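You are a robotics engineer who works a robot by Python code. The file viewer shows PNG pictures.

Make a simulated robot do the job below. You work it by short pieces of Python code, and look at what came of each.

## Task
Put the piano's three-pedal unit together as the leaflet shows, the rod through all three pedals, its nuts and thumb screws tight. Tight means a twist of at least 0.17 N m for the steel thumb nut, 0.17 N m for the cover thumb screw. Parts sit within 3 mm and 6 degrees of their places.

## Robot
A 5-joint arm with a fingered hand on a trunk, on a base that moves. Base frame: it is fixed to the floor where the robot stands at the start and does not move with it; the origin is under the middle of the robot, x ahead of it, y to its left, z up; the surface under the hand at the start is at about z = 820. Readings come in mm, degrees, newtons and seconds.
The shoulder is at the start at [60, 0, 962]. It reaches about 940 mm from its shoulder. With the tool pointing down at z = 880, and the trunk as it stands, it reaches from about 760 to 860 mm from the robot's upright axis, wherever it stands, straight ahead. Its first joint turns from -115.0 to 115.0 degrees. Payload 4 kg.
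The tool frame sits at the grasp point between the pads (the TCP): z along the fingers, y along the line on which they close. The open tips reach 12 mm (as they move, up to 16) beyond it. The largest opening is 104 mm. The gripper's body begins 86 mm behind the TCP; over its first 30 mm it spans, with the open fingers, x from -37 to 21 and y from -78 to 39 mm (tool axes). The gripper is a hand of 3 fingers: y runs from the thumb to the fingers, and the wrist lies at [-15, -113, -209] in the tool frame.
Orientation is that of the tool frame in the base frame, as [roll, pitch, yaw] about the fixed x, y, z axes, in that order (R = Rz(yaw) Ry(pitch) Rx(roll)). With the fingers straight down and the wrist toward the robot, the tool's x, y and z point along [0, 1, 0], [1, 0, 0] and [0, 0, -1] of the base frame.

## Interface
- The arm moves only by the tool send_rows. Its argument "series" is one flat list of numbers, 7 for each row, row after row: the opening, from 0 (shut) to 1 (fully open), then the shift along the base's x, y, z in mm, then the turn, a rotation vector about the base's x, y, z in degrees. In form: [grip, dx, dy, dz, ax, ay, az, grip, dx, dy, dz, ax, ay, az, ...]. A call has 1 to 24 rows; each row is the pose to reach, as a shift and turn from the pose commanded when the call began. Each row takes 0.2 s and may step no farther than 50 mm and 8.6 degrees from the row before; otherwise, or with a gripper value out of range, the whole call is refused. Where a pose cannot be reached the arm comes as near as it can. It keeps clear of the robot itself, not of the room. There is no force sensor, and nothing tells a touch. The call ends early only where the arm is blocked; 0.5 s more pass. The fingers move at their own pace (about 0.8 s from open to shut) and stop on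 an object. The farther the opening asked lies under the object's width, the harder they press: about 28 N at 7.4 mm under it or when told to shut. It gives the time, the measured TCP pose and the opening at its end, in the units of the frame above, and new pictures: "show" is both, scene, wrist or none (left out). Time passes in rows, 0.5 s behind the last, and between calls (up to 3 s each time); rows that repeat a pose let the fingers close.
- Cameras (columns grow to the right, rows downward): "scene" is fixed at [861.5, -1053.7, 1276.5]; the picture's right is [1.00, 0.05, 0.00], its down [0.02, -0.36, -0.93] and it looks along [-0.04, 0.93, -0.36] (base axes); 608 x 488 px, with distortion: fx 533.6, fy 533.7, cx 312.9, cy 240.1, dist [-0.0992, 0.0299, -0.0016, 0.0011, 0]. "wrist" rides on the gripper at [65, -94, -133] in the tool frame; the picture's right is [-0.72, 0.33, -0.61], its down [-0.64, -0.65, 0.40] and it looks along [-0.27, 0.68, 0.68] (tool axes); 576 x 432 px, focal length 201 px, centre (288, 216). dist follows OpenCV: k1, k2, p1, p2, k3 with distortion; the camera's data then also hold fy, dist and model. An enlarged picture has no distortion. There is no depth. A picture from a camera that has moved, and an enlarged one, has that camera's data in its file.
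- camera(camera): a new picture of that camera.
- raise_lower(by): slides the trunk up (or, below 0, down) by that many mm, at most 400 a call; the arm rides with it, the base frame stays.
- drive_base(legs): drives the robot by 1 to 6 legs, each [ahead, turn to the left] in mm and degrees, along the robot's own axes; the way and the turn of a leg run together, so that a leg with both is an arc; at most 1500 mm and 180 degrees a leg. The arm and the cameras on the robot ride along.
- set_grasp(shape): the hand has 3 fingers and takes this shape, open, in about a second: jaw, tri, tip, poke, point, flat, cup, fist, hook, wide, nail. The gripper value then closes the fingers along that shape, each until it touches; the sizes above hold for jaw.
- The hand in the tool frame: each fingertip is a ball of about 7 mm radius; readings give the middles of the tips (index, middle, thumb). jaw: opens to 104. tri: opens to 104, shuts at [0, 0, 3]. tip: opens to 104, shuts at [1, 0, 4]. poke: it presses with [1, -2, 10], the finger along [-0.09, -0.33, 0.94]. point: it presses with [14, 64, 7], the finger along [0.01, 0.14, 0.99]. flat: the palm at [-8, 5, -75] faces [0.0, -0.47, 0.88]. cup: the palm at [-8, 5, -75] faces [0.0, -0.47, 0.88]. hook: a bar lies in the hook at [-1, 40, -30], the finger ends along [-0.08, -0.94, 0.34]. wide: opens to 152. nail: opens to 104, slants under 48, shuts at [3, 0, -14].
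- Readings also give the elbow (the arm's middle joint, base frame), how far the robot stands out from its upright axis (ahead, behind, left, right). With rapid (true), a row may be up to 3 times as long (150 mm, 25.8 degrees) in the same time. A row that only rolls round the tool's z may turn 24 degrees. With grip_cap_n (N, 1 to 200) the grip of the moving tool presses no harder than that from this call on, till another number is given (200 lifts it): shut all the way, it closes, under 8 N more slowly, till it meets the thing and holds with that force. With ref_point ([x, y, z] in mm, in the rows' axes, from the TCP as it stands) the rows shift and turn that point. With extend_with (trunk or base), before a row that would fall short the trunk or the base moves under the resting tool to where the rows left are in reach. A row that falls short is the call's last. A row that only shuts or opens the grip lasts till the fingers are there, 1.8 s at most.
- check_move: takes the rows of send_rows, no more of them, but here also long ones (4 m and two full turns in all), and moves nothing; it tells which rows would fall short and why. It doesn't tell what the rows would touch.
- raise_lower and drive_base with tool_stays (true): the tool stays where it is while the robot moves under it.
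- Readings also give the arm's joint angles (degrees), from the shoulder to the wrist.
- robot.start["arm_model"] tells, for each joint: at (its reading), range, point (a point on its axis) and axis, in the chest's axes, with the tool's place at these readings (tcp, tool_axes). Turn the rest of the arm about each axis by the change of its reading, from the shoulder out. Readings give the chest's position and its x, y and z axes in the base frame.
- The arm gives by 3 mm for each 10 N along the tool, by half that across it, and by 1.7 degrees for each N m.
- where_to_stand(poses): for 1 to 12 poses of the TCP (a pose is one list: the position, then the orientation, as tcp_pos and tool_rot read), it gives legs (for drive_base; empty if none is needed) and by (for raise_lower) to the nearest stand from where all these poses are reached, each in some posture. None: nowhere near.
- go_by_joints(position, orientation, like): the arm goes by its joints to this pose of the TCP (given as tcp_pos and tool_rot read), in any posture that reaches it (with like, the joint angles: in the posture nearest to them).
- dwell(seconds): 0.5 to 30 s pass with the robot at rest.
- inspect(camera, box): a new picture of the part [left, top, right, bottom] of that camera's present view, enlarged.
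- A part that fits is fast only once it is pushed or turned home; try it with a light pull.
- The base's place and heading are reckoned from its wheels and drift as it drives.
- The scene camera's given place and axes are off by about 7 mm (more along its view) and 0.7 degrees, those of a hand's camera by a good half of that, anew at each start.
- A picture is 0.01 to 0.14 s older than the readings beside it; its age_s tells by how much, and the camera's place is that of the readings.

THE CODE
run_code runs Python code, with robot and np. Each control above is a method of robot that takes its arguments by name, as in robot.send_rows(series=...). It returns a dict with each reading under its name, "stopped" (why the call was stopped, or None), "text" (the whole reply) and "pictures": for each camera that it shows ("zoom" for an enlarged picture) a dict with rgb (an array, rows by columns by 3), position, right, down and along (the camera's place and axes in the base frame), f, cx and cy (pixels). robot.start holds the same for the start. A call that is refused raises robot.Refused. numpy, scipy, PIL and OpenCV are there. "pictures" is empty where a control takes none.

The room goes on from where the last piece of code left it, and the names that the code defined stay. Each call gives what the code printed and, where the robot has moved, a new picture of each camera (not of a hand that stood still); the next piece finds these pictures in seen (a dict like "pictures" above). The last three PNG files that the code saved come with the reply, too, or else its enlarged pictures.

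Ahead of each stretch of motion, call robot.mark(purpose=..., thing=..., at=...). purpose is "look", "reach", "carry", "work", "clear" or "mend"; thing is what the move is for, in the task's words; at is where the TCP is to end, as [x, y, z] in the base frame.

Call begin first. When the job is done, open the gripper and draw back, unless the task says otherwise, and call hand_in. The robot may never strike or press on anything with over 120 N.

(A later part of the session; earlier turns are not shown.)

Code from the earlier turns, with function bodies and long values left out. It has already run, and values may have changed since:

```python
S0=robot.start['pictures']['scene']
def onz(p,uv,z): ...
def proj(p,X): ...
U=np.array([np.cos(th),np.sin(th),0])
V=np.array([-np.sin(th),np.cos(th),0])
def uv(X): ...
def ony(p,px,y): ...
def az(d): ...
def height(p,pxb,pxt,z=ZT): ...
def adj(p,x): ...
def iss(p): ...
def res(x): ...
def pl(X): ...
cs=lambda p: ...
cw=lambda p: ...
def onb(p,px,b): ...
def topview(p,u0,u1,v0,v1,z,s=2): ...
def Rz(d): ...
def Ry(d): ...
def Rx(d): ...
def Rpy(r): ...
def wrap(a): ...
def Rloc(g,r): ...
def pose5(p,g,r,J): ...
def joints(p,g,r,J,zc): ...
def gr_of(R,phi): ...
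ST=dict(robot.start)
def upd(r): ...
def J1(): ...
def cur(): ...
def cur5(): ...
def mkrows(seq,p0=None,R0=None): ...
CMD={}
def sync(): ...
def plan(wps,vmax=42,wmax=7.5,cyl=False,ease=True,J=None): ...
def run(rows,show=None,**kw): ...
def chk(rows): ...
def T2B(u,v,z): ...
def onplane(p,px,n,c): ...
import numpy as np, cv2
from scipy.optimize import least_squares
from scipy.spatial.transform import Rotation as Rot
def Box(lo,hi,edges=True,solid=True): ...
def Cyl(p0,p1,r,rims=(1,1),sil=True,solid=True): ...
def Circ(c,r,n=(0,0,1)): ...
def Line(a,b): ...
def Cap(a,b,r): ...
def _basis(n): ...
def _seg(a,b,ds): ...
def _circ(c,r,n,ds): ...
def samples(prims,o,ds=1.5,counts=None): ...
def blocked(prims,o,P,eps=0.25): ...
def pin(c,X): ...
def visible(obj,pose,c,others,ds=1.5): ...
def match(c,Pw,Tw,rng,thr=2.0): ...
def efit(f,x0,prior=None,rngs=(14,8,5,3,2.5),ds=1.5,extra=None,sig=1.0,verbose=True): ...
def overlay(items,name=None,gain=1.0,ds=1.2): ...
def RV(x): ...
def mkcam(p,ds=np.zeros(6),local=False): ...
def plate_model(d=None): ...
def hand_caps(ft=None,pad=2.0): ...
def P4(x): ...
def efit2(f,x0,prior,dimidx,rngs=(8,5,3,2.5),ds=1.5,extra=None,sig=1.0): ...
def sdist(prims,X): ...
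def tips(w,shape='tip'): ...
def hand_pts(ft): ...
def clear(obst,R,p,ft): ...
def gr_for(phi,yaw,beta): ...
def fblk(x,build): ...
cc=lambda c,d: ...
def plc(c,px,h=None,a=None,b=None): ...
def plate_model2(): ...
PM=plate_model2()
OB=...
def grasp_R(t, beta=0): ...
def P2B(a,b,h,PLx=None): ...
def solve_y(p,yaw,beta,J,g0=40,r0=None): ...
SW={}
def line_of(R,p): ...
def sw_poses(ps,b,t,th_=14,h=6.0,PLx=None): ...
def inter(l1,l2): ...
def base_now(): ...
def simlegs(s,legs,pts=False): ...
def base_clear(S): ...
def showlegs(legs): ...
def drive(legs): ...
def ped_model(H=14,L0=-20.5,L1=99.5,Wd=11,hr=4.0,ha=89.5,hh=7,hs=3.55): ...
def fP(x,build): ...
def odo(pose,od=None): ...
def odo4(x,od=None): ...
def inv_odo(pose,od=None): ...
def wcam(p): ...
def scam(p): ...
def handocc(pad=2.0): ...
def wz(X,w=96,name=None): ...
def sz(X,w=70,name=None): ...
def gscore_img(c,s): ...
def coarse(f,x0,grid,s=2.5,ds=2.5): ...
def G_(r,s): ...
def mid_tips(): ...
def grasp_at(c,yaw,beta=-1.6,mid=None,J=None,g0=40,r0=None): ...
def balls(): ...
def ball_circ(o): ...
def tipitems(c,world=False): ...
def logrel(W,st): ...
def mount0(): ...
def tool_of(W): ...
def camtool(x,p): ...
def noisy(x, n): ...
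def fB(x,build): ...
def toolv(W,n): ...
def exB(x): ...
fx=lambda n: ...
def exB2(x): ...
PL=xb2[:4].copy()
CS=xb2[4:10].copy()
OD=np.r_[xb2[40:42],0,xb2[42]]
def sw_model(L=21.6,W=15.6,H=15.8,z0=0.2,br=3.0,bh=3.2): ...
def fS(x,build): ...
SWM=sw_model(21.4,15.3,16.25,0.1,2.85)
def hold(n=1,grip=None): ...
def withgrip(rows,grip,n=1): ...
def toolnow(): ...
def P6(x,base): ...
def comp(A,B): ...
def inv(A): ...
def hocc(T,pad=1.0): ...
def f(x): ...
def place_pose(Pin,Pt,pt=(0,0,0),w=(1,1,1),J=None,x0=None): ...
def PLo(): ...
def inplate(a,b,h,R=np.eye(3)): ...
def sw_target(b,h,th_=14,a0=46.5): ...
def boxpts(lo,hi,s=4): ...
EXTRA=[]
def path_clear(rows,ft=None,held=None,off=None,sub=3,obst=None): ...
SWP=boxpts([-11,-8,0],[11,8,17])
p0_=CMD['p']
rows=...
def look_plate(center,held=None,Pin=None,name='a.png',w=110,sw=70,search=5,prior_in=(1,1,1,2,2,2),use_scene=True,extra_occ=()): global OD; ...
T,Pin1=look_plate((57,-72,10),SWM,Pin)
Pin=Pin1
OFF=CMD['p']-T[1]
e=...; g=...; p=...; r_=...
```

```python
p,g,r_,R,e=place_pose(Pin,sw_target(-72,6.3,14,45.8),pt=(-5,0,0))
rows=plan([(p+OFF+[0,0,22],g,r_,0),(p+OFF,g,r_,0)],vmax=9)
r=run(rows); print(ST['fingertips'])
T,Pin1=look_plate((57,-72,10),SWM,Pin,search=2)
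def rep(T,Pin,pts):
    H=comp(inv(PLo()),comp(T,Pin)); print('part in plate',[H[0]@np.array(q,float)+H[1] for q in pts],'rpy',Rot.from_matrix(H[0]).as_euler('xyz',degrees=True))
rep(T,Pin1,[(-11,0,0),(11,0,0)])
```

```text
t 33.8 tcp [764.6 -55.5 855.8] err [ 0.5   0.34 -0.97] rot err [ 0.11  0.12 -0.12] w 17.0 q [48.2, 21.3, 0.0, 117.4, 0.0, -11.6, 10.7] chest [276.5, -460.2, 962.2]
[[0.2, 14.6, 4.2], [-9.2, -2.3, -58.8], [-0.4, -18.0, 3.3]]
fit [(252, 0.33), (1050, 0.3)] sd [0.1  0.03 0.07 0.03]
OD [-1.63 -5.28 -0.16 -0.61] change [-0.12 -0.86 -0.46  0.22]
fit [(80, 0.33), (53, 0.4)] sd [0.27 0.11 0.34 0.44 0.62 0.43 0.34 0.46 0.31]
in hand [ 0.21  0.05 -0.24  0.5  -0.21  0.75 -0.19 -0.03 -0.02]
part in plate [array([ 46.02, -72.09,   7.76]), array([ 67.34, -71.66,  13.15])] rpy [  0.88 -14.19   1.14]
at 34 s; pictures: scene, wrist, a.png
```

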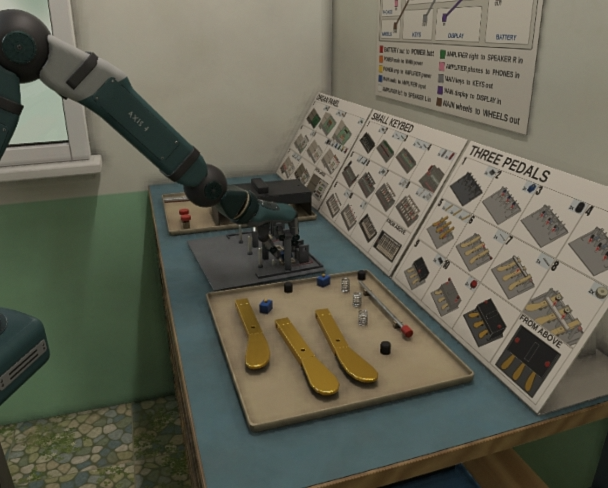

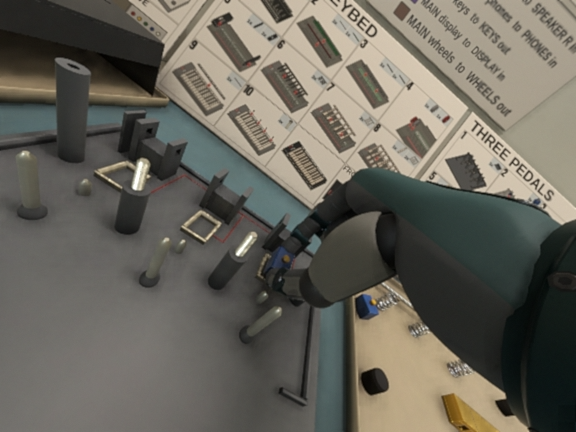

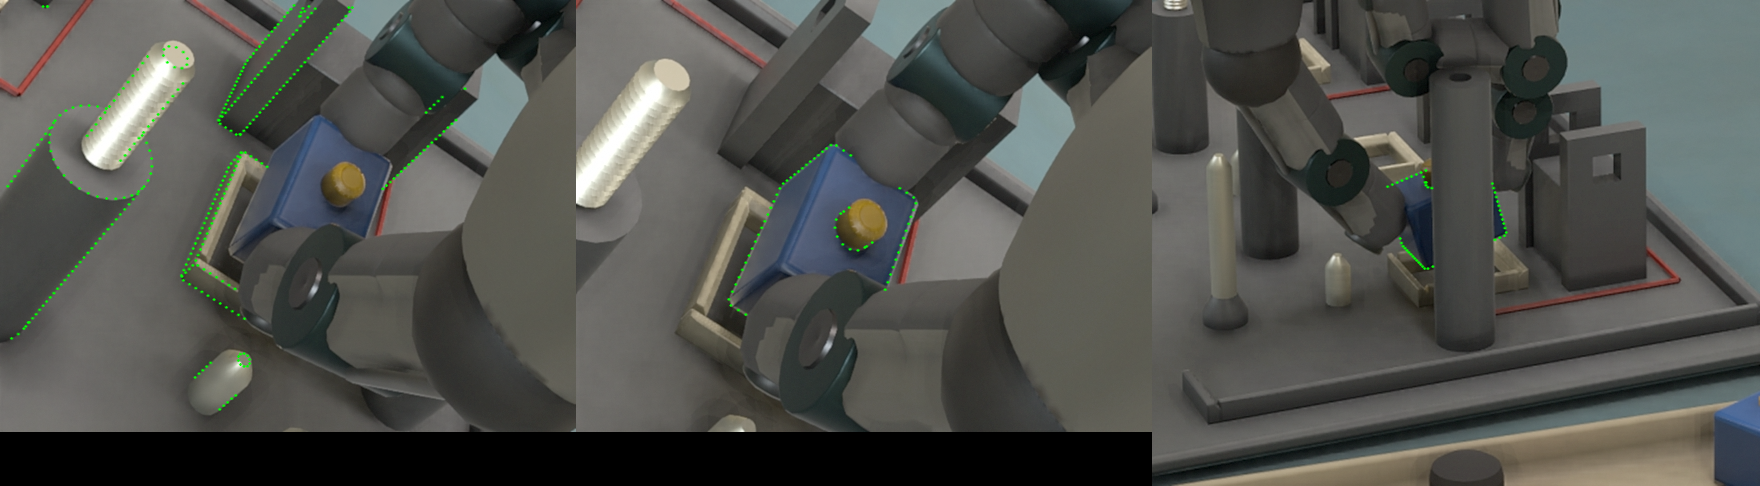

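```python
Pin=Pin1
rows=plan([(CMD['p']+[0,0,-3.0],CMD['g'],CMD['r'],0)],vmax=3)
rows=withgrip(rows,0,1); rows=withgrip(rows,26.5/104,1)
r=run(rows); print(ST['fingertips'])
T=toolnow(); za=wz(inplate(57,-72,10)[1],96); zs=sz(P2B(57,-72,15),70)
Ps=comp(P4(PL),(np.eye(3),np.array([57.5,-72,0])))
overlay([(wcam(za),SWM,odo(Ps),[hocc(T,0)]),(scam(zs),SWM,Ps,[(PM,P4(PL))])],'a.png');
```

```text
t 35.1 tcp [764.4 -57.8 852.8] err [ 0.3  -1.96 -0.97] rot err [ 0.11  0.12 -0.12] w 25.5 q [48.2, 21.6, 0.0, 117.4, 0.0, -12.0, 10.7] chest [276.4, -460.2, 962.2]
[[-0.2, 19.4, 3.4], [-8.6, -1.3, -58.4], [0.0, -21.2, 3.4]]
at 35 s; pictures: scene, wrist, a.png
```

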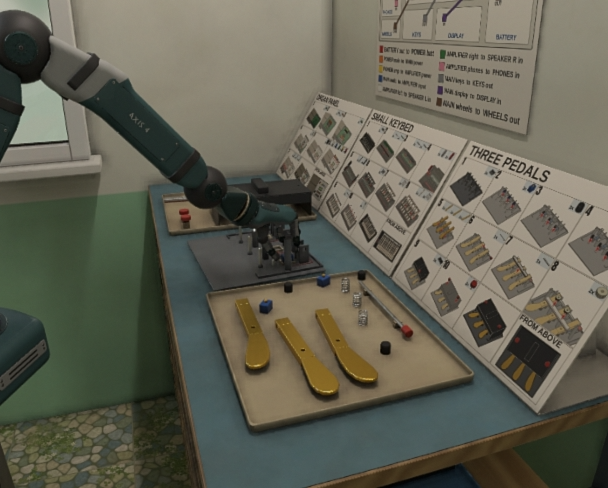

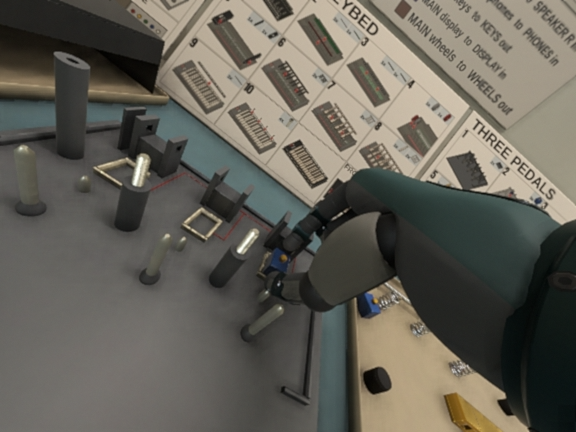

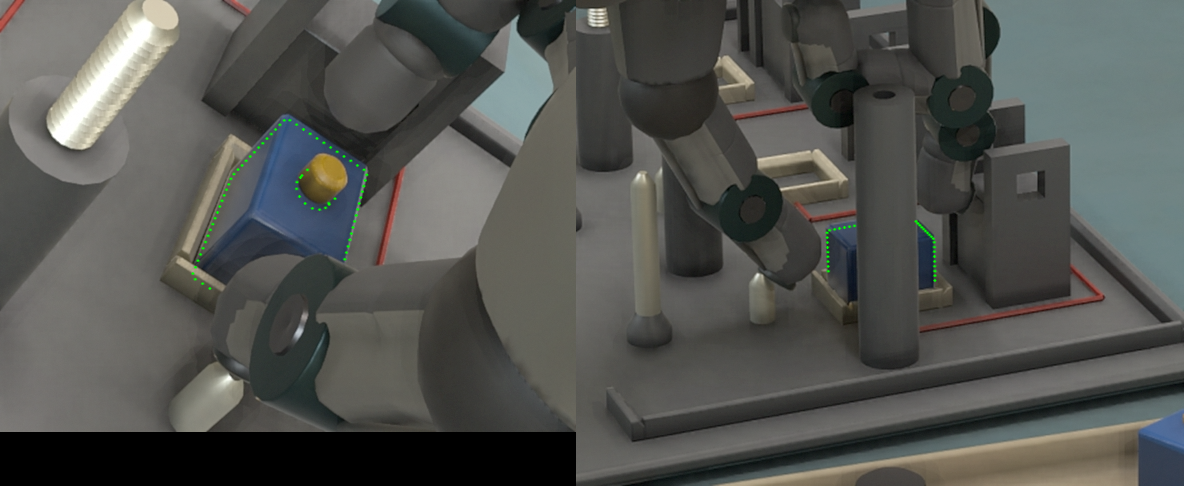

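```python
def fit_seated(model,Ps,name='a.png',w=96,sw=60,prior=(1,1,2,3,3,3),occ=()):
    T=toolnow(); X=odo(Ps)[1]+[0,0,8]; za=wz(X,w); zb_=wz(inplate(40,0,20)[1],200); zs=sz(Ps[1]+[0,0,10],sw)
    oc=[hocc(T,0.5)]; ocs=[(hand_caps(None,0),inv_odo(T))]
    def f(x):
        od=OD+x[6:10]; Pw=P6(x[:6],Ps); ex=[(m,odo(P,od)) for m,P in occ]
        return [(wcam(za),model,odo(Pw,od),oc+[(PM,odo(P4(PL),od))]+ex),(scam(zs),model,Pw,ocs+[(PM,P4(PL))]+list(occ))]+[(wcam(z),PM,odo(P4(PL),od),oc+[(model,odo(Ps))]+ex) for z in (za,zb_)]
    x=efit(f,np.zeros(10),prior=np.r_[prior,2,2,2,.4],rngs=(10,6,4,2.5),ds=1.2); print('seat error',x[:6],'od change',x[6:]); overlay(f(x)[:2],name); return x,T
x,T=fit_seated(SWM,Ps,None); OD=OD+x[6:]; OFF=CMD['p']-T[1]; print(OFF)
def press_rows(b,top=17.0,a=57.5,over=6.0,w=5.0,beta=-1.0):
    c=inplate(a,b,top+7.0)[1]; p,g,r_,R=grasp_at(c,PL[3]+OD[3],beta); return p,g,r_
p,g,r_=press_rows(-72)
rows=plan([(CMD['p']+[0,0,9],CMD['g']-2,CMD['r'],24/104),(p+OFF+[0,0,9],g,r_,5/104),(p+OFF+[0,0,2],g,r_,5/104)],vmax=8)
print(path_clear(rows,tips(5)),path_clear(rows,tips(24)),path_clear(plan([(p+OFF+[0,0,-2],g,r_,5/104)])[-1:],tips(5),sub=1))
```

```text
fit [(50, 0.62), (37, 0.36), (269, 0.3), (1223, 0.29)] sd [0.15 0.19 0.11 0.83 0.77 0.63 0.08 0.02 0.06 0.02]
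seat error [-0.18 -0.1   1.39  0.26 -0.27  0.94] od change [-0.14  0.79 -0.59 -0.09]
[0.4  0.35 1.53]
0/c4 1/c4 2/c4 3/c1 2/c1 0/c4 1/c4 2/c4 -1/c0 -3/c0 2/c1
at 35 s; pictures: 136_zoom.png, 138_zoom.png, 139_zoom.png
```

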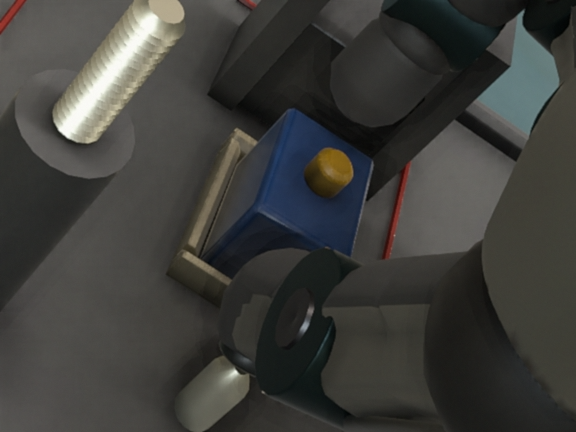

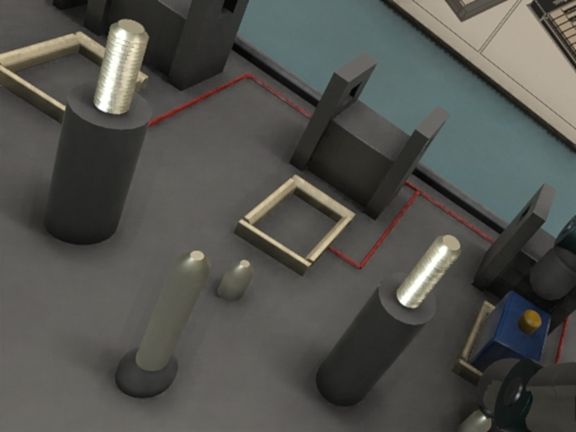

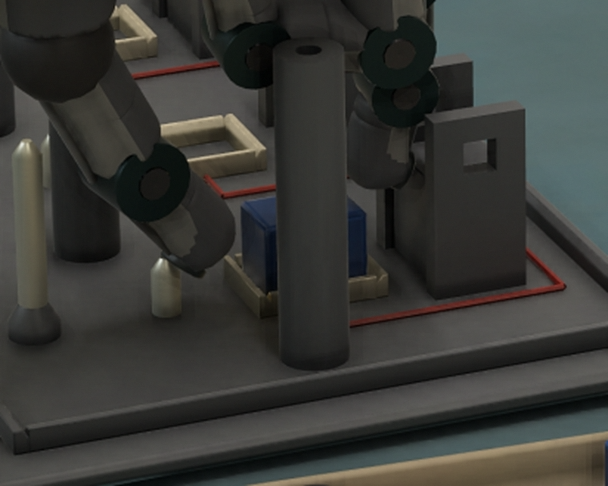

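```python
robot.mark(purpose='work',thing='switch',at=p.tolist())
p,g,r_=press_rows(-72,top=18.0)
rows=plan([(CMD['p']+[0,0,12],CMD['g']-2,CMD['r'],24/104),(p+OFF+[0,0,7],g,r_,5/104),(p+OFF+[0,0,-1],g,r_,5/104),(p+OFF+[0,0,-7],g,r_,5/104)],vmax=6,wmax=6)
print(len(rows),path_clear(rows[:-2],tips(8)))
r=run(rows); print(ST['fingertips'])
x,T=fit_seated(SWM,Ps); print(CMD['p']-T[1])
```

```text
8 0/c4 0/c4 1/c4 1/c4 3/c4 2/c1
t 37.2 tcp [767.7 -54.  855.9] err [ 0.71 -0.19  5.8 ] rot err [ 0.25 -0.42  0.03] w 4.6 q [48.2, 24.4, 0.0, 105.3, 0.0, 11.3, 11.4] chest [276.0, -460.5, 962.4]
[[1.9, 6.5, 3.7], [-8.3, -3.0, -52.2], [0.7, -10.9, 2.7]]
fit [(9, 0.53), (22, 0.1), (250, 0.43), (1154, 0.28)] sd [0.31 0.36 0.32 1.85 1.67 1.4  0.08 0.02 0.07 0.02]
seat error [-0.06  0.01  0.09 -1.05  0.59 -0.34] od change [ 0.64  0.3   0.76 -0.18]
[-1.12 -0.58 -4.92]
at 37 s; pictures: scene, wrist, a.png
```

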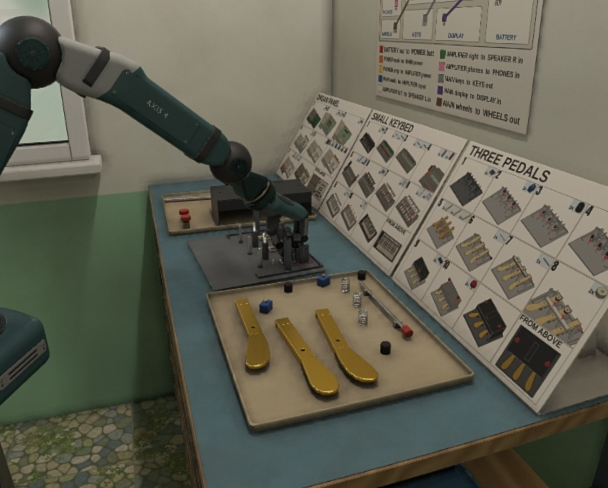

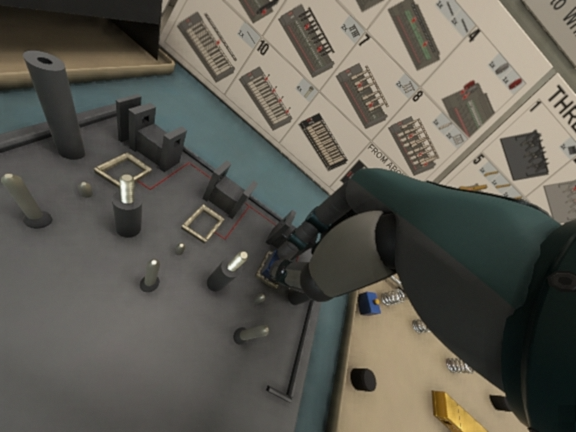

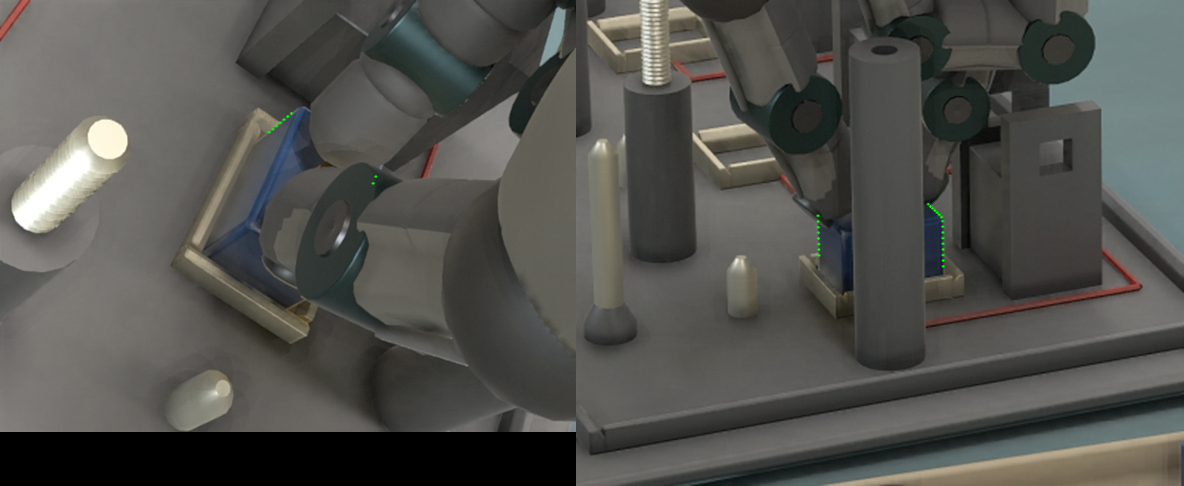

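```python
OFF=np.array([0.3,0.3,1.7])
PLACED=[(SWM,Ps)]; EXTRA=[Box([46.5,-80,0],[68.5,-64,17]),Cyl([57.5,-72,17],[57.5,-72,21.5],3)]
def shoulder(s): return np.r_[s[:2]+60*np.array([np.cos(np.radians(s[2])),np.sin(np.radians(s[2]))]),0]
def stand_T(su,sv,H):
    """base pose (odometry frame) that puts the shoulder at table (su,sv) with table heading H"""
    R,t=odo((Rz(H+21.3),T2B(su,sv,0))); return np.r_[(t-60*R[:,0])[:2],az(R[:,0])]
def legs_to(goal,s=None):
    """two arcs (or turn + arc) from the present base pose"""
    s=base_now() if s is None else s; d=goal[:2]-s[:2]; L=np.linalg.norm(d); b=az(d)
    if abs(wrap(b-s[2]))>90: b=wrap(b+180); L=-L
    b=s[2]+wrap(b-s[2]); return [[0,b-s[2]],[L,0],[0,wrap(goal[2]-b)]]
def to_now(p,fut):
    """the point that the present base sees as the future base will see p"""
    s=base_now(); q=Rz(s[2]-fut[2])@(np.array(p)-[fut[0],fut[1],0])+[s[0],s[1],0]; return q
def ride(legs,p=None):
    s=base_now(); p=CMD['p'] if p is None else p; S=simlegs(s,legs,True)[::5]
    Q=np.array([uv(Rz(h-s[2])@(p-[s[0],s[1],0])+[x,y,0]) for x,y,h in S]); print('tcp rides u',Q[:,0].min().round(),Q[:,0].max().round(),'v',Q[:,1].min().round(),Q[:,1].max().round(),'z',p[2].round())
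s=odo4(SW[2]); Rg=Rz(s[3])@grasp_R(-3,-1.6); Wl,al=line_of(Rg,s[:3]); k=((Wl@U[:2])-88)/(al@U[:2]); Jx=Wl-k*al; print('shoulder',uv(np.r_[Jx,0]))
fut=np.r_[Jx-60*V[:2],111.3]; legs=legs_to(fut); print(legs)
legs=[legs[0],legs[1]]; showlegs(legs); fut=simlegs(base_now(),legs)
p,g,r_,R=grasp_at(s[:3]+[0,0,13.6],s[3],J=shoulder(fut)); print(g,r_)
ph=to_now(p+[0,0,110],fut); ride(legs,ph)
rows=plan([(CMD['p']+[0,0,30],CMD['g'],CMD['r'],8/104),(CMD['p']+[0,0,80],CMD['g'],CMD['r']*.7,20/104),(ph,g,r_,33/104)]); print(len(rows),chk(rows),path_clear(rows,tips(15)))
robot.mark(purpose='reach',thing='switch',at=p.tolist())
r=run(rows); r=drive(legs)
zs=sz(Ps[1]+[0,0,10],60); f=lambda x:[(scam(zs),SWM,P6(x,Ps),[(PM,P4(PL))])]
x=efit(f,np.zeros(6),prior=np.array([.3,.1,2,1,1,1]),rngs=(8,5,3)); print(x); overlay(f(x),'a.png');
```

```text
shoulder [  88.   -750.22    0.  ]
[[0, np.float64(29.000988925649494)], [np.float64(-280.92824119004604), 0], [0, np.float64(0.3813082129614713)]]
legs [[0.0, 29.0], [-280.9, 0.0]] centre [  88.   -810.22] heading 89.6 shoulder [  88.4  -750.22] gaps (29, 649)
38.69914485700381 -4.77037206991942
tcp rides u 731.0 829.0 v -502.0 -177.0 z 951.0
9 ['every row is in reach'] -0/c0 11/c0 23/c6 37/c6 55/c6 87/c6 99/c-1 99/c-1 99/c-1
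t 39.5 tcp [ 962.3 -186.4  951.3] err [ 0.27 -2.6   0.66] rot err [ 0.01  0.22 -0.24] w 33.5 q [65.2, 38.1, 0.0, 65.7, 0.0, 37.8, -4.7] chest [276.3, -460.2, 962.2]
 t 43.1 base [ 379.2  -719.9   110.87] shoulder [  92.25 -748.47  962.01] heading 89.56720629931661 tcp [ 733.63 -444.56  951.3 ] w 33.5
fit [(27, 0.31)] sd [0.16 0.1  0.21 0.94 0.79 0.84]
[-0.1   0.    0.42  0.09  0.02 -0.2 ]
at 43 s; pictures: scene, wrist, a.png
```

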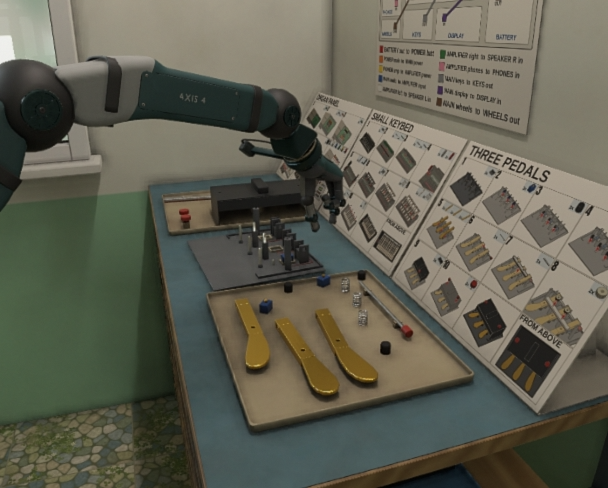

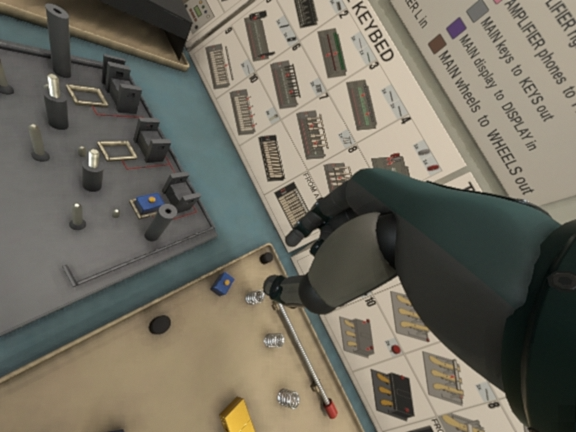

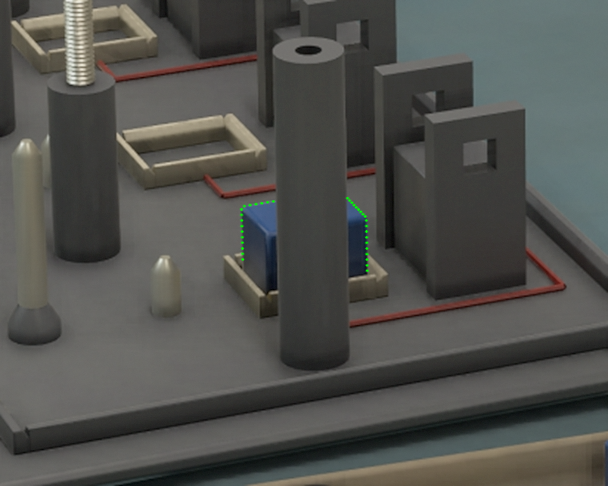

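```python
def localize(objs,search=12,name='a.png',plate=True,w=110,yaws=G_(1.5,.75)):
    """objs: list of (model,world pose, zoom width). updates OD and OFF"""
    global OD,OFF
    T=toolnow(); oc=[hocc(T,1.5)]; Zs=[(wz(odo(P)[1]+[0,0,8],w_),m,P) for m,P,w_ in objs]
    if plate: Zs.append((wz(inplate(45,-20,20)[1],plate if plate>1 else 200),PM,P4(PL)))
    f=lambda x:[(wcam(z),m,odo(P,x),oc+([(pm,odo(pp,x)) for pm,pp in PLACED] if m is PM else [])) for z,m,P in Zs]
    x=coarse(f,OD,{0:G_(search,1.5),1:G_(search,1.5),3:yaws},s=3) if search else OD
    x=efit(f,x,prior=np.array([10,10,2,2]),rngs=(12,8,5,3,2.5)); print('OD',x,'change',x-OD); OD=x; OFF=CMD['p']-T[1]; print('OFF',OFF)
    if name: overlay(f(x),name)
    return T,Zs
T,Zs=localize([(SWM,P4(SW[2]),96)])
def refine_part(model,P,T,z,prior=(2,2,.3,4),scene=True,sw=60,name=None,occ=()):
    zs=sz(P[:3]+[0,0,10],sw) if scene else None
    f=lambda x:[(wcam(z),model,odo(P4(x)),[hocc(T,1)]+[(m,odo(q)) for m,q in occ])]+([(scam(zs),model,P4(x),[(hand_caps(None,1),inv_odo(T))]+list(occ))] if scene else [])
    x=efit(f,P,prior=np.array(prior),rngs=(8,5,3,2.5),ds=1.0); print('part',x,x-P)
    if name: overlay(f(x),name)
    return x
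SW[2]=refine_part(SWM,SW[2],T,Zs[0][0],name='b.png')
```

```text
fit [(35, 1.47), (1288, 0.23)] sd [0.07 0.08 0.12 0.03]
OD [-0.59 -2.53  0.02 -0.79] change [ 1.18  1.96  0.77 -0.09]
OFF [ 0.67 -0.67  0.24]
fit [(120, 0.62), (117, 0.53)] sd [0.05 0.06 0.06 0.47]
part [ 843.78 -144.39  825.14   49.53] [ 0.04 -1.41  0.66 -0.79]
at 43 s; pictures: a.png, b.png
```

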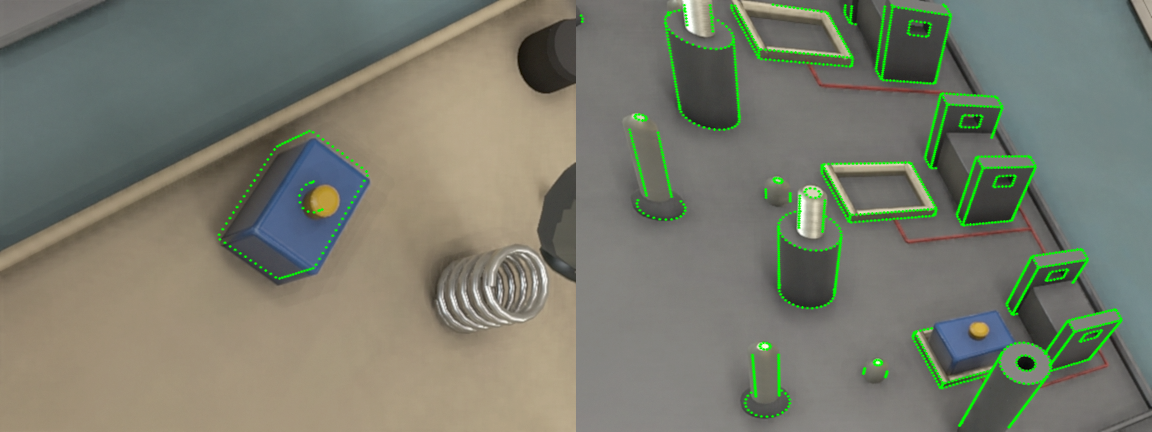

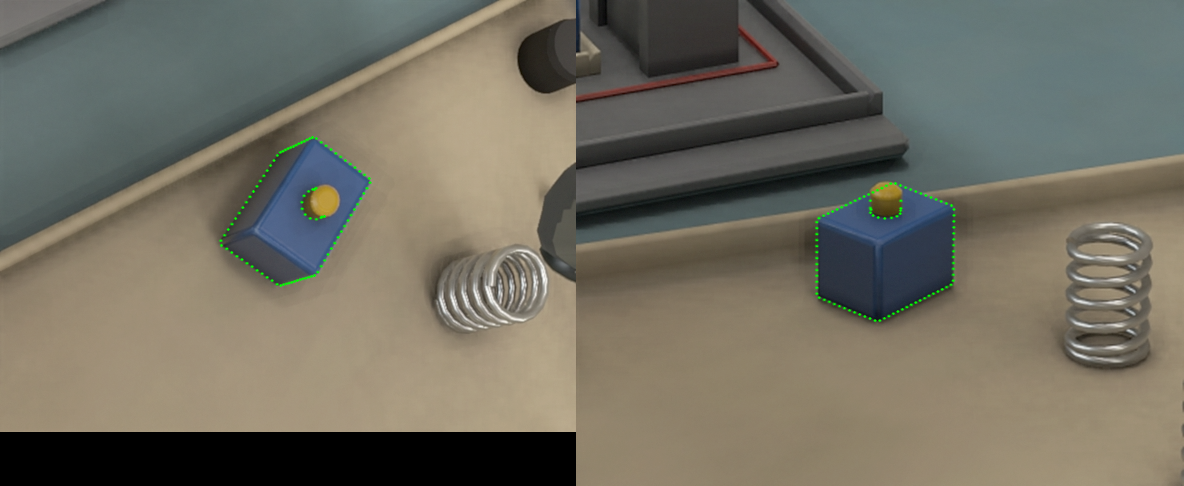

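```python
ZT=825.0
MID=np.array([0.3,-1.8,3.5])
s=odo4(SW[2]); p,g,r_,R=grasp_at(s[:3]+[0,0,13.6],s[3],beta=-0.8); print(p,g,r_)
rows=plan([(p+OFF+[0,0,30],g,r_,34/104),(p+OFF,g,r_,34/104)],vmax=30)
r=run(withgrip(rows,0.0),grip_cap_n=8); print(ST['fingertips'])
def fit_held(model,Pw,name='a.png',prior=(3,3,2,4,4,4),w=96,sw=60,search={0:G_(3,.7),1:G_(2,.7)},occ=(),scene=True,pt=(0,0,8)):
    T=toolnow(); X=Pw[0]@np.array(pt,float)+Pw[1]; za=wz(odo((np.eye(3),X))[1],w); zs=sz(X,sw)
    def f(x):
        P=P6(x[:6],Pw); od=OD+np.r_[x[6:9],0]
        return [(wcam(za),model,odo(P,od),[hocc(T,0)]+[(m,odo(q,od)) for m,q in occ])]+([(scam(zs),model,P,[(hand_caps(None,-1),inv_odo(T))]+list(occ))] if scene else [])
    x=coarse(f,np.zeros(9),search,s=2) if search else np.zeros(9)
    x=efit(f,x,prior=np.r_[prior,.7,.7,.7],rngs=(8,5,3,2.5),ds=1.0); print('moved',x); overlay(f(x),name)
    Pin=comp(inv(T),odo(P6(x[:6],Pw),OD+np.r_[x[6:9],0])); I_=inv(Pin)
    print('tips in part frame',[I_[0]@np.array(t)+I_[1] for t in ST['fingertips']],'off',CMD['p']-T[1]); return T,Pin
T,Pin=fit_held(SWM,P4(SW[2]))
```

```text
[ 844.53 -147.    842.29] 37.86220949333464 -3.814053378033995
t 45.9 tcp [ 844.6 -146.7  842.8] err [-0.6   0.97  0.27] rot err [-0.04 -0.04  0.07] w 19.5 q [65.2, 43.8, 0.0, 73.6, 0.0, 24.7, -3.8] chest [379.1, -719.5, 962.0]
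[[0.2, 16.2, 4.0], [-9.3, -3.2, -51.7], [0.2, -17.2, 3.4]]
fit [(80, 0.64), (95, 0.56)] sd [0.53 0.45 0.33 0.51 0.56 0.55 0.42 0.62 0.45]
moved [ 1.7   0.77 -0.04 -0.45  0.85  0.03  1.35  0.09  0.27]
tips in part frame [array([16.79, -0.21, 13.46]), array([-4.22, -7.88, 68.85]), array([-16.61,  -0.15,  13.09])] off [-0.53 -1.8   0.15]
at 46 s; pictures: scene, wrist, a.png
```

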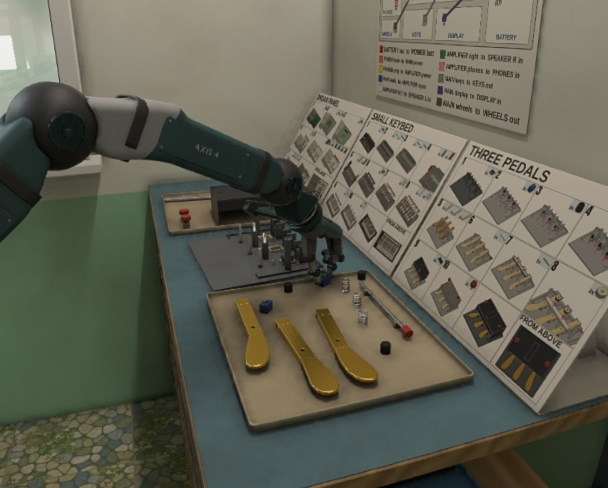

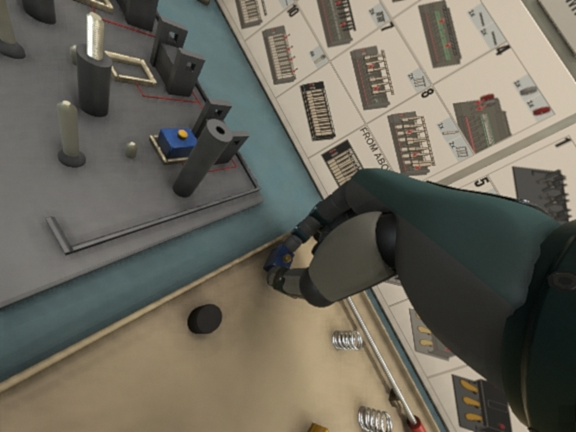

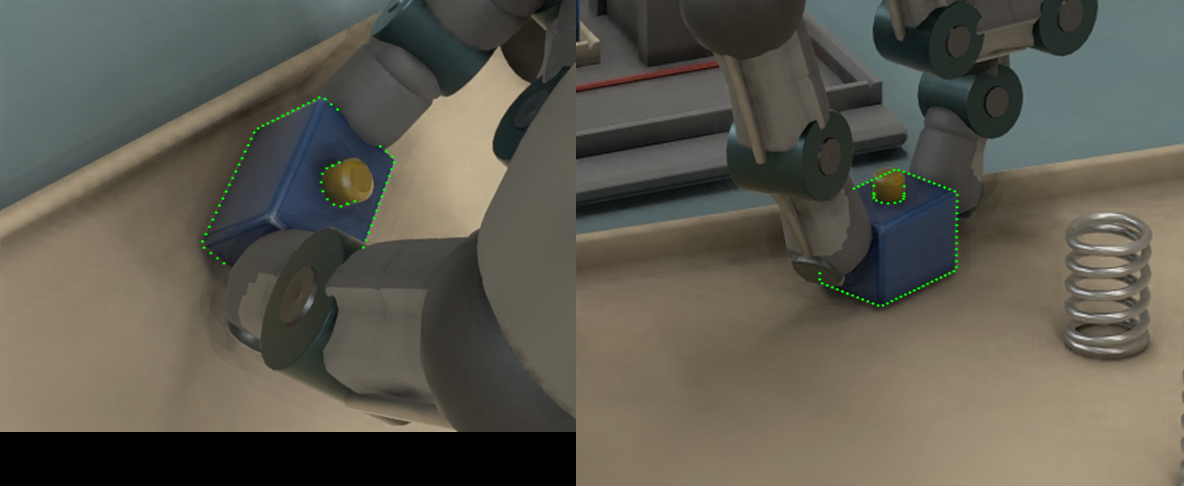

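```python
def straight_for(Rt,pt):
    """straight drive that puts the first joint in the roll axis's upright plane"""
    Wl,al=line_of(Rt,pt); s=base_now(); h=np.array([np.cos(np.radians(s[2])),np.sin(np.radians(s[2]))])
    return np.linalg.solve(np.c_[h,-al],Wl-J1()[:2])[0]
Tt=comp(sw_target(0,5),inv(Pin)); d=straight_for(*Tt); legs=[[d,0]]; showlegs(legs); fut=simlegs(base_now(),legs)
p,g,r_,R,e=place_pose(Pin,sw_target(0,5),pt=(-5,0,0),J=shoulder(fut)); print(p,g,r_,e)
ph=to_now(p+[0,0,88],fut); ride(legs,ph)
rows=plan([(CMD['p']+[0,0,40],CMD['g'],CMD['r'],0),(ph,g,r_,0)]); print(len(rows),chk(rows),path_clear(rows,held=(Pin,SWP)))
robot.mark(purpose='carry',thing='switch',at=p.tolist())
r=run(rows); r=drive(legs)
T,Zs=localize([],search=9,name=None)
p,g,r_,R,e=place_pose(Pin,sw_target(0,5,14,46),pt=(-5,0,0)); print(p,g,r_,e)
rows=plan([(p+OFF+[0,0,50],g,r_,0),(p+OFF+[0,0,14],g,r_,0)],vmax=25); print(path_clear(rows,held=(Pin,SWP)))
```

```text
legs [[465.3, 0.0]] centre [  95.26 -342.77] heading 89.6 shoulder [  95.7  -282.77] gaps (28, 467)
[734.08  11.68 852.33] 52.67796374282344 -2.2152029147944976 [-0.  0. -0.]
tcp rides u 685.0 687.0 v -698.0 -349.0 z 940.0
10 ['every row is in reach'] 43/c1/44 59/c0/54 92/c0/86 99/c-1/99 99/c-1/99 99/c-1/99 99/c-1/99 99/c-1/99 99/c-1/99 99/c-1/99
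t 48.3 tcp [ 899.3 -419.8  939.2] err [-0.62  3.27 -1.13] rot err [0.12 0.12 0.18] w 17.9 q [88.1, 13.6, 0.0, 111.2, 0.0, 2.6, -2.0] chest [379.0, -719.6, 962.0]
 t 51.3 base [ 218.6 -291.   111. ] shoulder [  98.28 -290.53  961.49] heading 89.69596343729897 tcp [ 691.27 -259.75  939.5 ] w 17.9
fit [(1160, 0.26)] sd [0.11 0.03 0.12 0.03]
OD [ 1.73 -2.14 -2.15 -0.75] change [ 2.32  0.39 -2.17  0.04]
OFF [-0.43  1.15  1.56]
[735.87  11.76 850.15] 52.676149194930964 -1.8003700904348225 [ 0.41 -0.01  0.29]
43/c6/42 33/c6/33 22/c0/17 9/c0/13 7/c0/13
at 51 s; pictures: scene, wrist, 170_zoom.png
```

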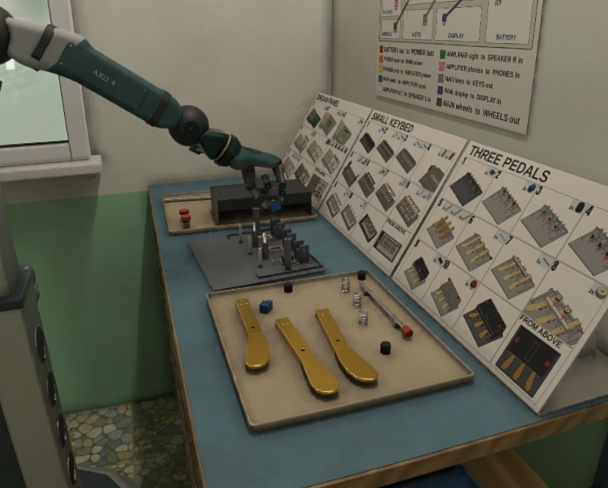

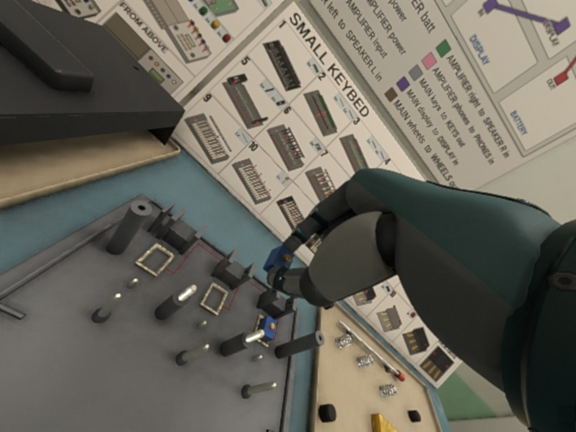

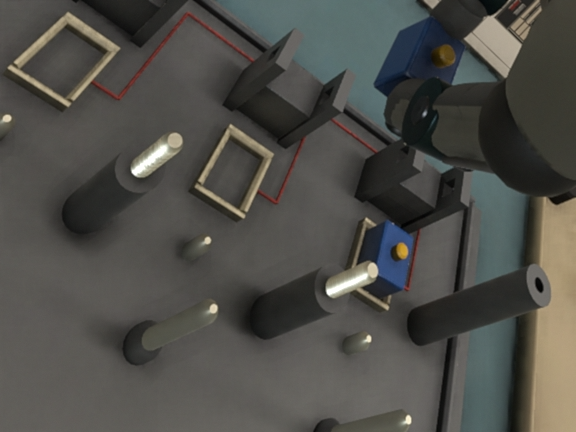

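```python
r=run(rows); print(ST['fingertips'])
T,Pin=look_plate((57,0,10),SWM,Pin,search=3,extra_occ=PLACED); rep(T,Pin,[(-11,0,0),(11,0,0)]); OFF=CMD['p']-T[1]; print(OFF)
```

```text
t 52.7 tcp [736.8  11.4 866.3] err [ 1.36 -1.51  0.59] rot err [-0.26  0.17  0.03] w 17.9 q [87.7, 20.6, 0.0, 115.3, 0.0, -8.4, -1.9] chest [218.7, -291.4, 961.5]
[[-0.9, 14.5, 4.1], [-8.6, -2.1, -57.7], [0.2, -17.2, 3.4]]
fit [(244, 0.54), (743, 0.39)] sd [0.12 0.03 0.1  0.04]
OD [ 1.74 -2.57 -0.47 -0.81] change [ 0.   -0.43  1.69 -0.06]
fit [(77, 0.55), (92, 0.31)] sd [0.26 0.17 0.3  0.52 0.49 0.51 0.35 0.47 0.3 ]
in hand [ 0.26 -0.08 -0.51  0.81 -0.17  0.18  0.03 -0.06 -0.22]
part in plate [array([46.67, -0.25, 18.46]), array([68.01, -0.04, 23.79])] rpy [  1.09 -14.04   0.57]
[-0.94  1.51 -0.03]
at 53 s; pictures: scene, wrist, a.png
```

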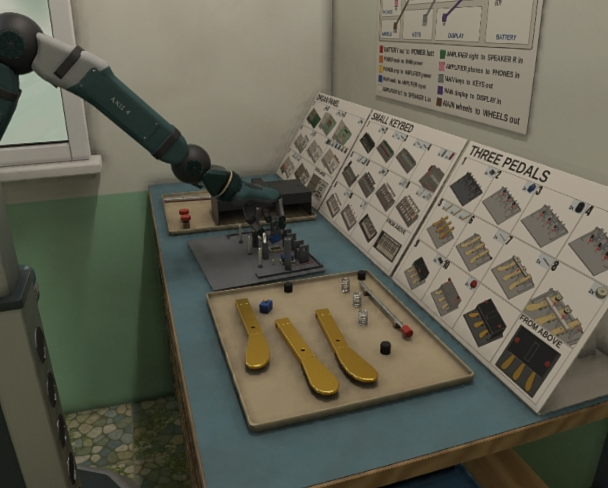

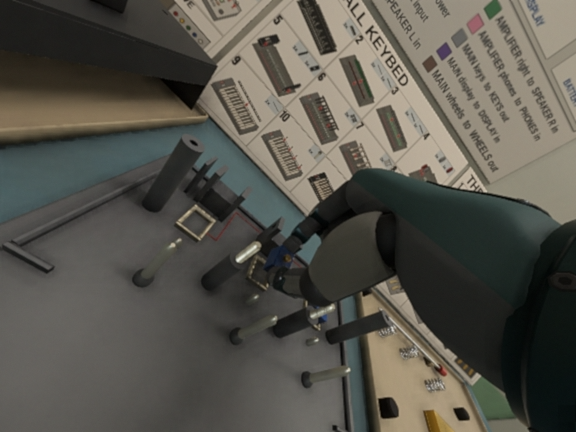

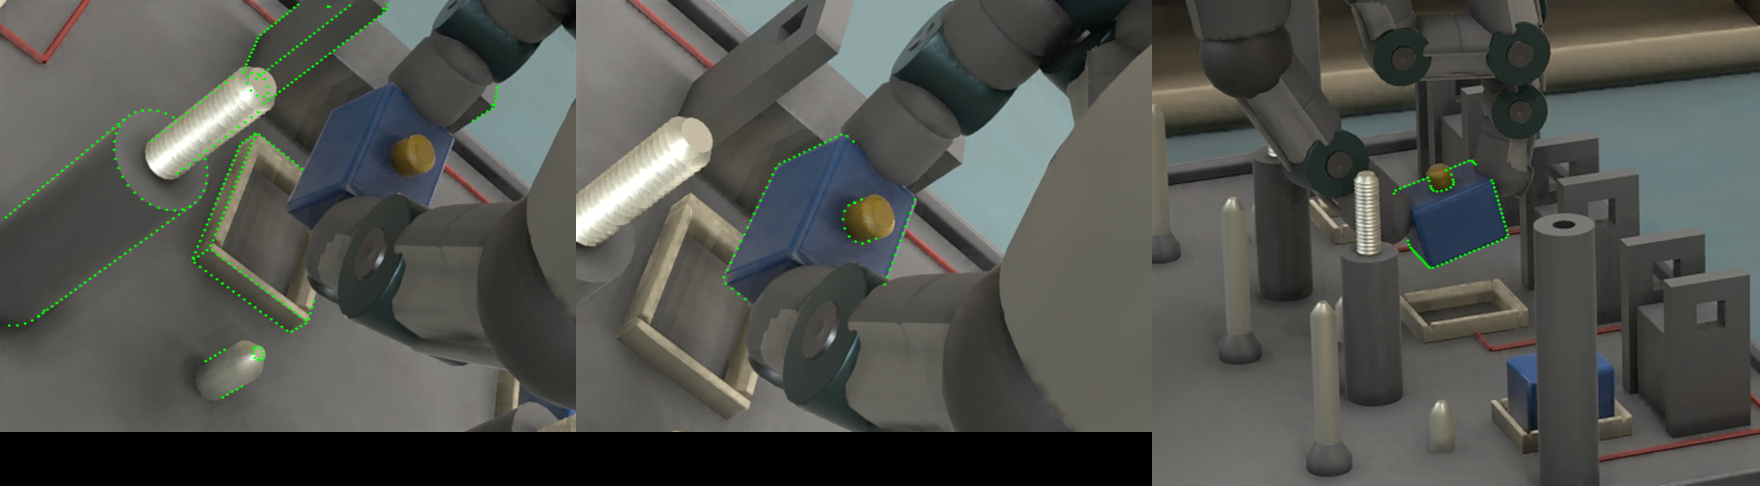

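```python
def sw_release(b):
    p,g,r_,R,e=place_pose(Pin,sw_target(b,4.8,14,46.0),pt=(-5,0,0))
    rows=plan([(p+OFF,g,r_,0)],vmax=7); print(e,path_clear(rows)); rows=withgrip(withgrip(rows,0,1),26.5/104,1)
    r=run(rows); print(ST['fingertips'])
    Ps=comp(P4(PL),(np.eye(3),np.array([57.5,b,0]))); x,T=fit_seated(SWM,Ps,occ=PLACED); return Ps,x,T
Ps,x,T=sw_release(0)
```

```text
[ 1.09 -0.02  0.76] 7/c0 5/c1 3/c1 2/c6
t 54.7 tcp [736.8  12.8 852.8] err [ 2.07 -0.07  0.75] rot err [-0.01  0.12 -0.21] w 26.5 q [87.7, 22.0, 0.0, 115.8, 0.0, -10.4, -1.9] chest [218.7, -291.3, 961.5]
[[-0.7, 19.7, 4.2], [-9.1, -3.5, -56.5], [-0.3, -20.6, 2.7]]
fit [(52, 0.41), (60, 0.33), (249, 0.59), (789, 0.41)] sd [0.12 0.15 0.09 0.67 0.53 0.61 0.1  0.02 0.09 0.03]
seat error [-0.42 -0.13  1.62 -0.51  0.55 -0.39] od change [0.32 0.81 0.48 0.05]
at 55 s; pictures: scene, wrist, a.png
```

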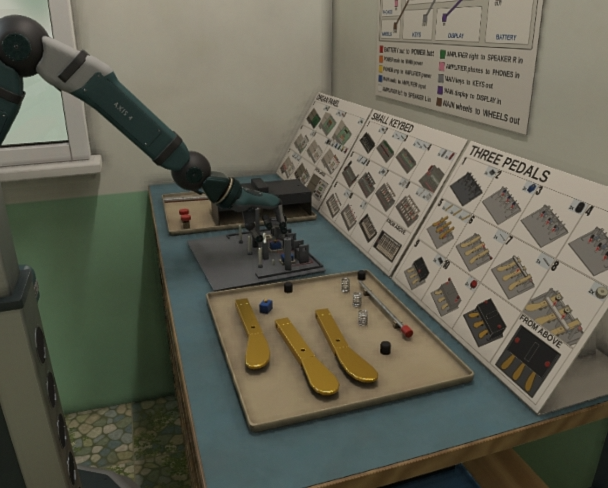

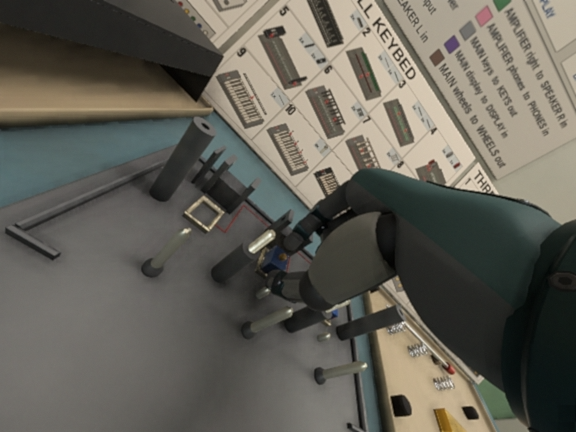

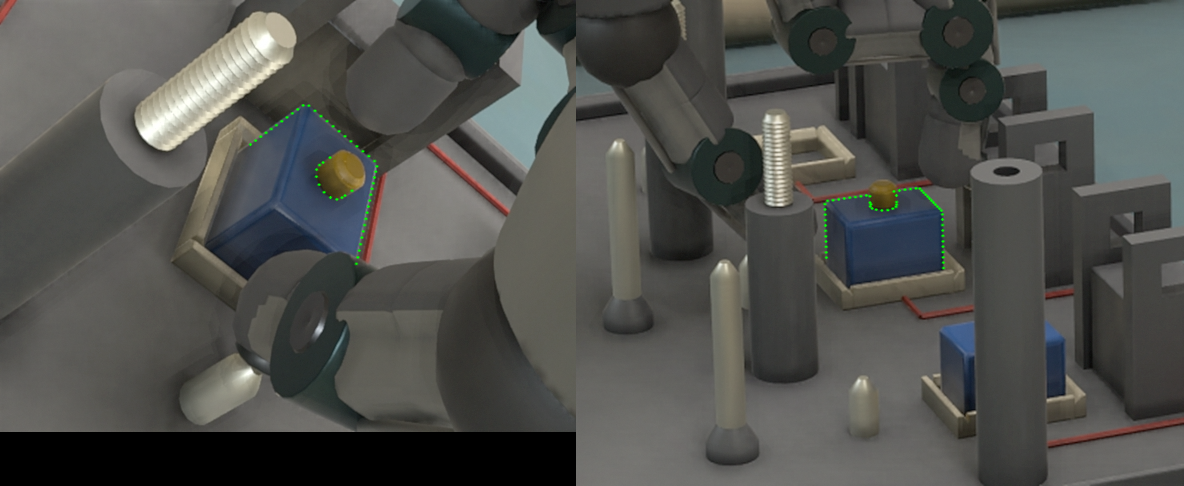

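```python
def sw_press(b,x,T):
    global OD,OFF
    OD=OD+x[6:]; OFF=CMD['p']-T[1]
    p,g,r_=press_rows(b,top=18.3); robot.mark(purpose='work',thing='switch',at=p.tolist())
    rows=plan([(CMD['p']+[0,0,12],CMD['g']-2,CMD['r'],24/104),(p+OFF+[0,0,7],g,r_,5/104),(p+OFF+[0,0,-1],g,r_,5/104),(p+OFF+[0,0,-7],g,r_,5/104)],vmax=6,wmax=6)
    print(path_clear(rows[:-2],tips(8))); run(rows)
    EXTRA.extend([Box([46.5,b-8,0],[68.5,b+8,17]),Cyl([57.5,b,17],[57.5,b,21.5],3)])
sw_press(0,x,T); PLACED.append((SWM,Ps))
X=onz(adj(S0,CS),proj(adj(S0,CS),SW[1][:3])[0],ZT); SW[1][:3]=X
s=odo4(SW[1]); Rg=Rz(s[3])@grasp_R(-5,-0.8); d=straight_for(Rg,s[:3]); legs=[[d,0]]; showlegs(legs); fut=simlegs(base_now(),legs)
p,g,r_,R=grasp_at(s[:3]+[0,0,13.6],s[3],J=shoulder(fut)); print(g,r_)
ph=to_now(p+[0,0,110],fut); ride(legs,ph)
rows=plan([(CMD['p']+[0,0,30],CMD['g'],CMD['r'],8/104),(CMD['p']+[0,0,85],CMD['g'],CMD['r'],20/104),(ph,g,r_,31/104)]); print(len(rows),chk(rows),path_clear(rows,tips(15)))
```

```text
3/c1 4/c1 6/c1 4/c1 2/c1 0/c1
t 56.7 tcp [742.8  14.9 853.5] err [ 2.23 -0.75  4.47] rot err [ 0.12 -0.17 -0.02] w 9.5 q [87.6, 25.7, 0.0, 102.7, 0.0, 13.4, -1.5] chest [219.4, -292.8, 963.2]
legs [[-721.7, 0.0]] centre [   94.13 -1074.17] heading 89.7 shoulder [   94.46 -1014.17] gaps (26, 513)
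38.886787305362475 -8.100988786791726
tcp rides u 607.0 610.0 v -359.0 183.0 z 952.0
15 ['every row is in reach'] -1/c0 11/c0 41/c6 50/c6 45/c0 46/c0 61/c6 90/c6 99/c-1 99/c-1 99/c-1 99/c-1 99/c-1 99/c-1 99/c-1
at 57 s; pictures: scene, wrist
```

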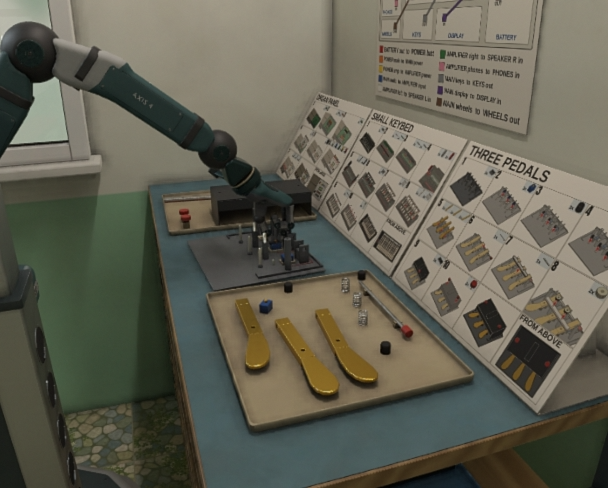

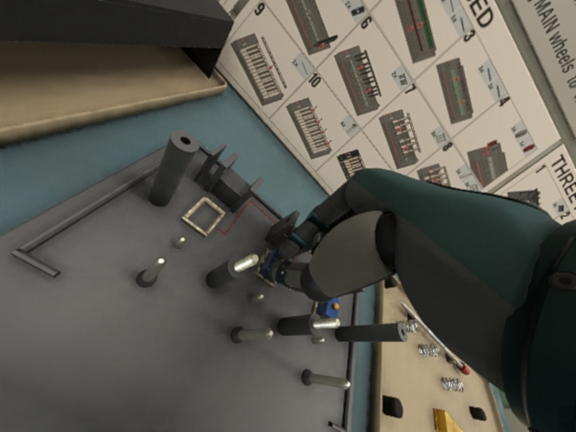

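```python
robot.mark(purpose='reach',thing='switch',at=p.tolist())
r=run(rows)
def scene_seat(model,Ps,name=None,sw=60,occ=()):
    zs=sz(Ps[1]+[0,0,10],sw); f=lambda x:[(scam(zs),model,P6(x,Ps),[(PM,P4(PL))]+list(occ))]
    x=efit(f,np.zeros(6),prior=np.array([.3,.1,2,1,1,1]),rngs=(8,5,3)); print('seat',x); overlay(f(x),name); return x
scene_seat(SWM,Ps,'a.png',occ=PLACED[:1])
W5=robot.camera(camera='wrist')['pictures']['wrist']; OD5=OD.copy()
n1=wz(odo((np.eye(3),T2B(720,120,825)))[1],260,'b.png')
```

```text
t 60.2 tcp [489.7 423.6 951.3] err [ 0.27 -2.01 -0.87] rot err [-0.05  0.2  -0.18] w 29.0 q [45.7, 40.4, 0.0, 61.8, 0.0, 39.2, -8.0] chest [219.7, -292.6, 963.1]
fit [(48, 0.31)] sd [0.15 0.1  0.15 0.84 0.65 0.81]
seat [-0.05  0.    0.67  0.27  0.07 -0.15]
at 60 s; pictures: scene, wrist, a.png, b.png
```

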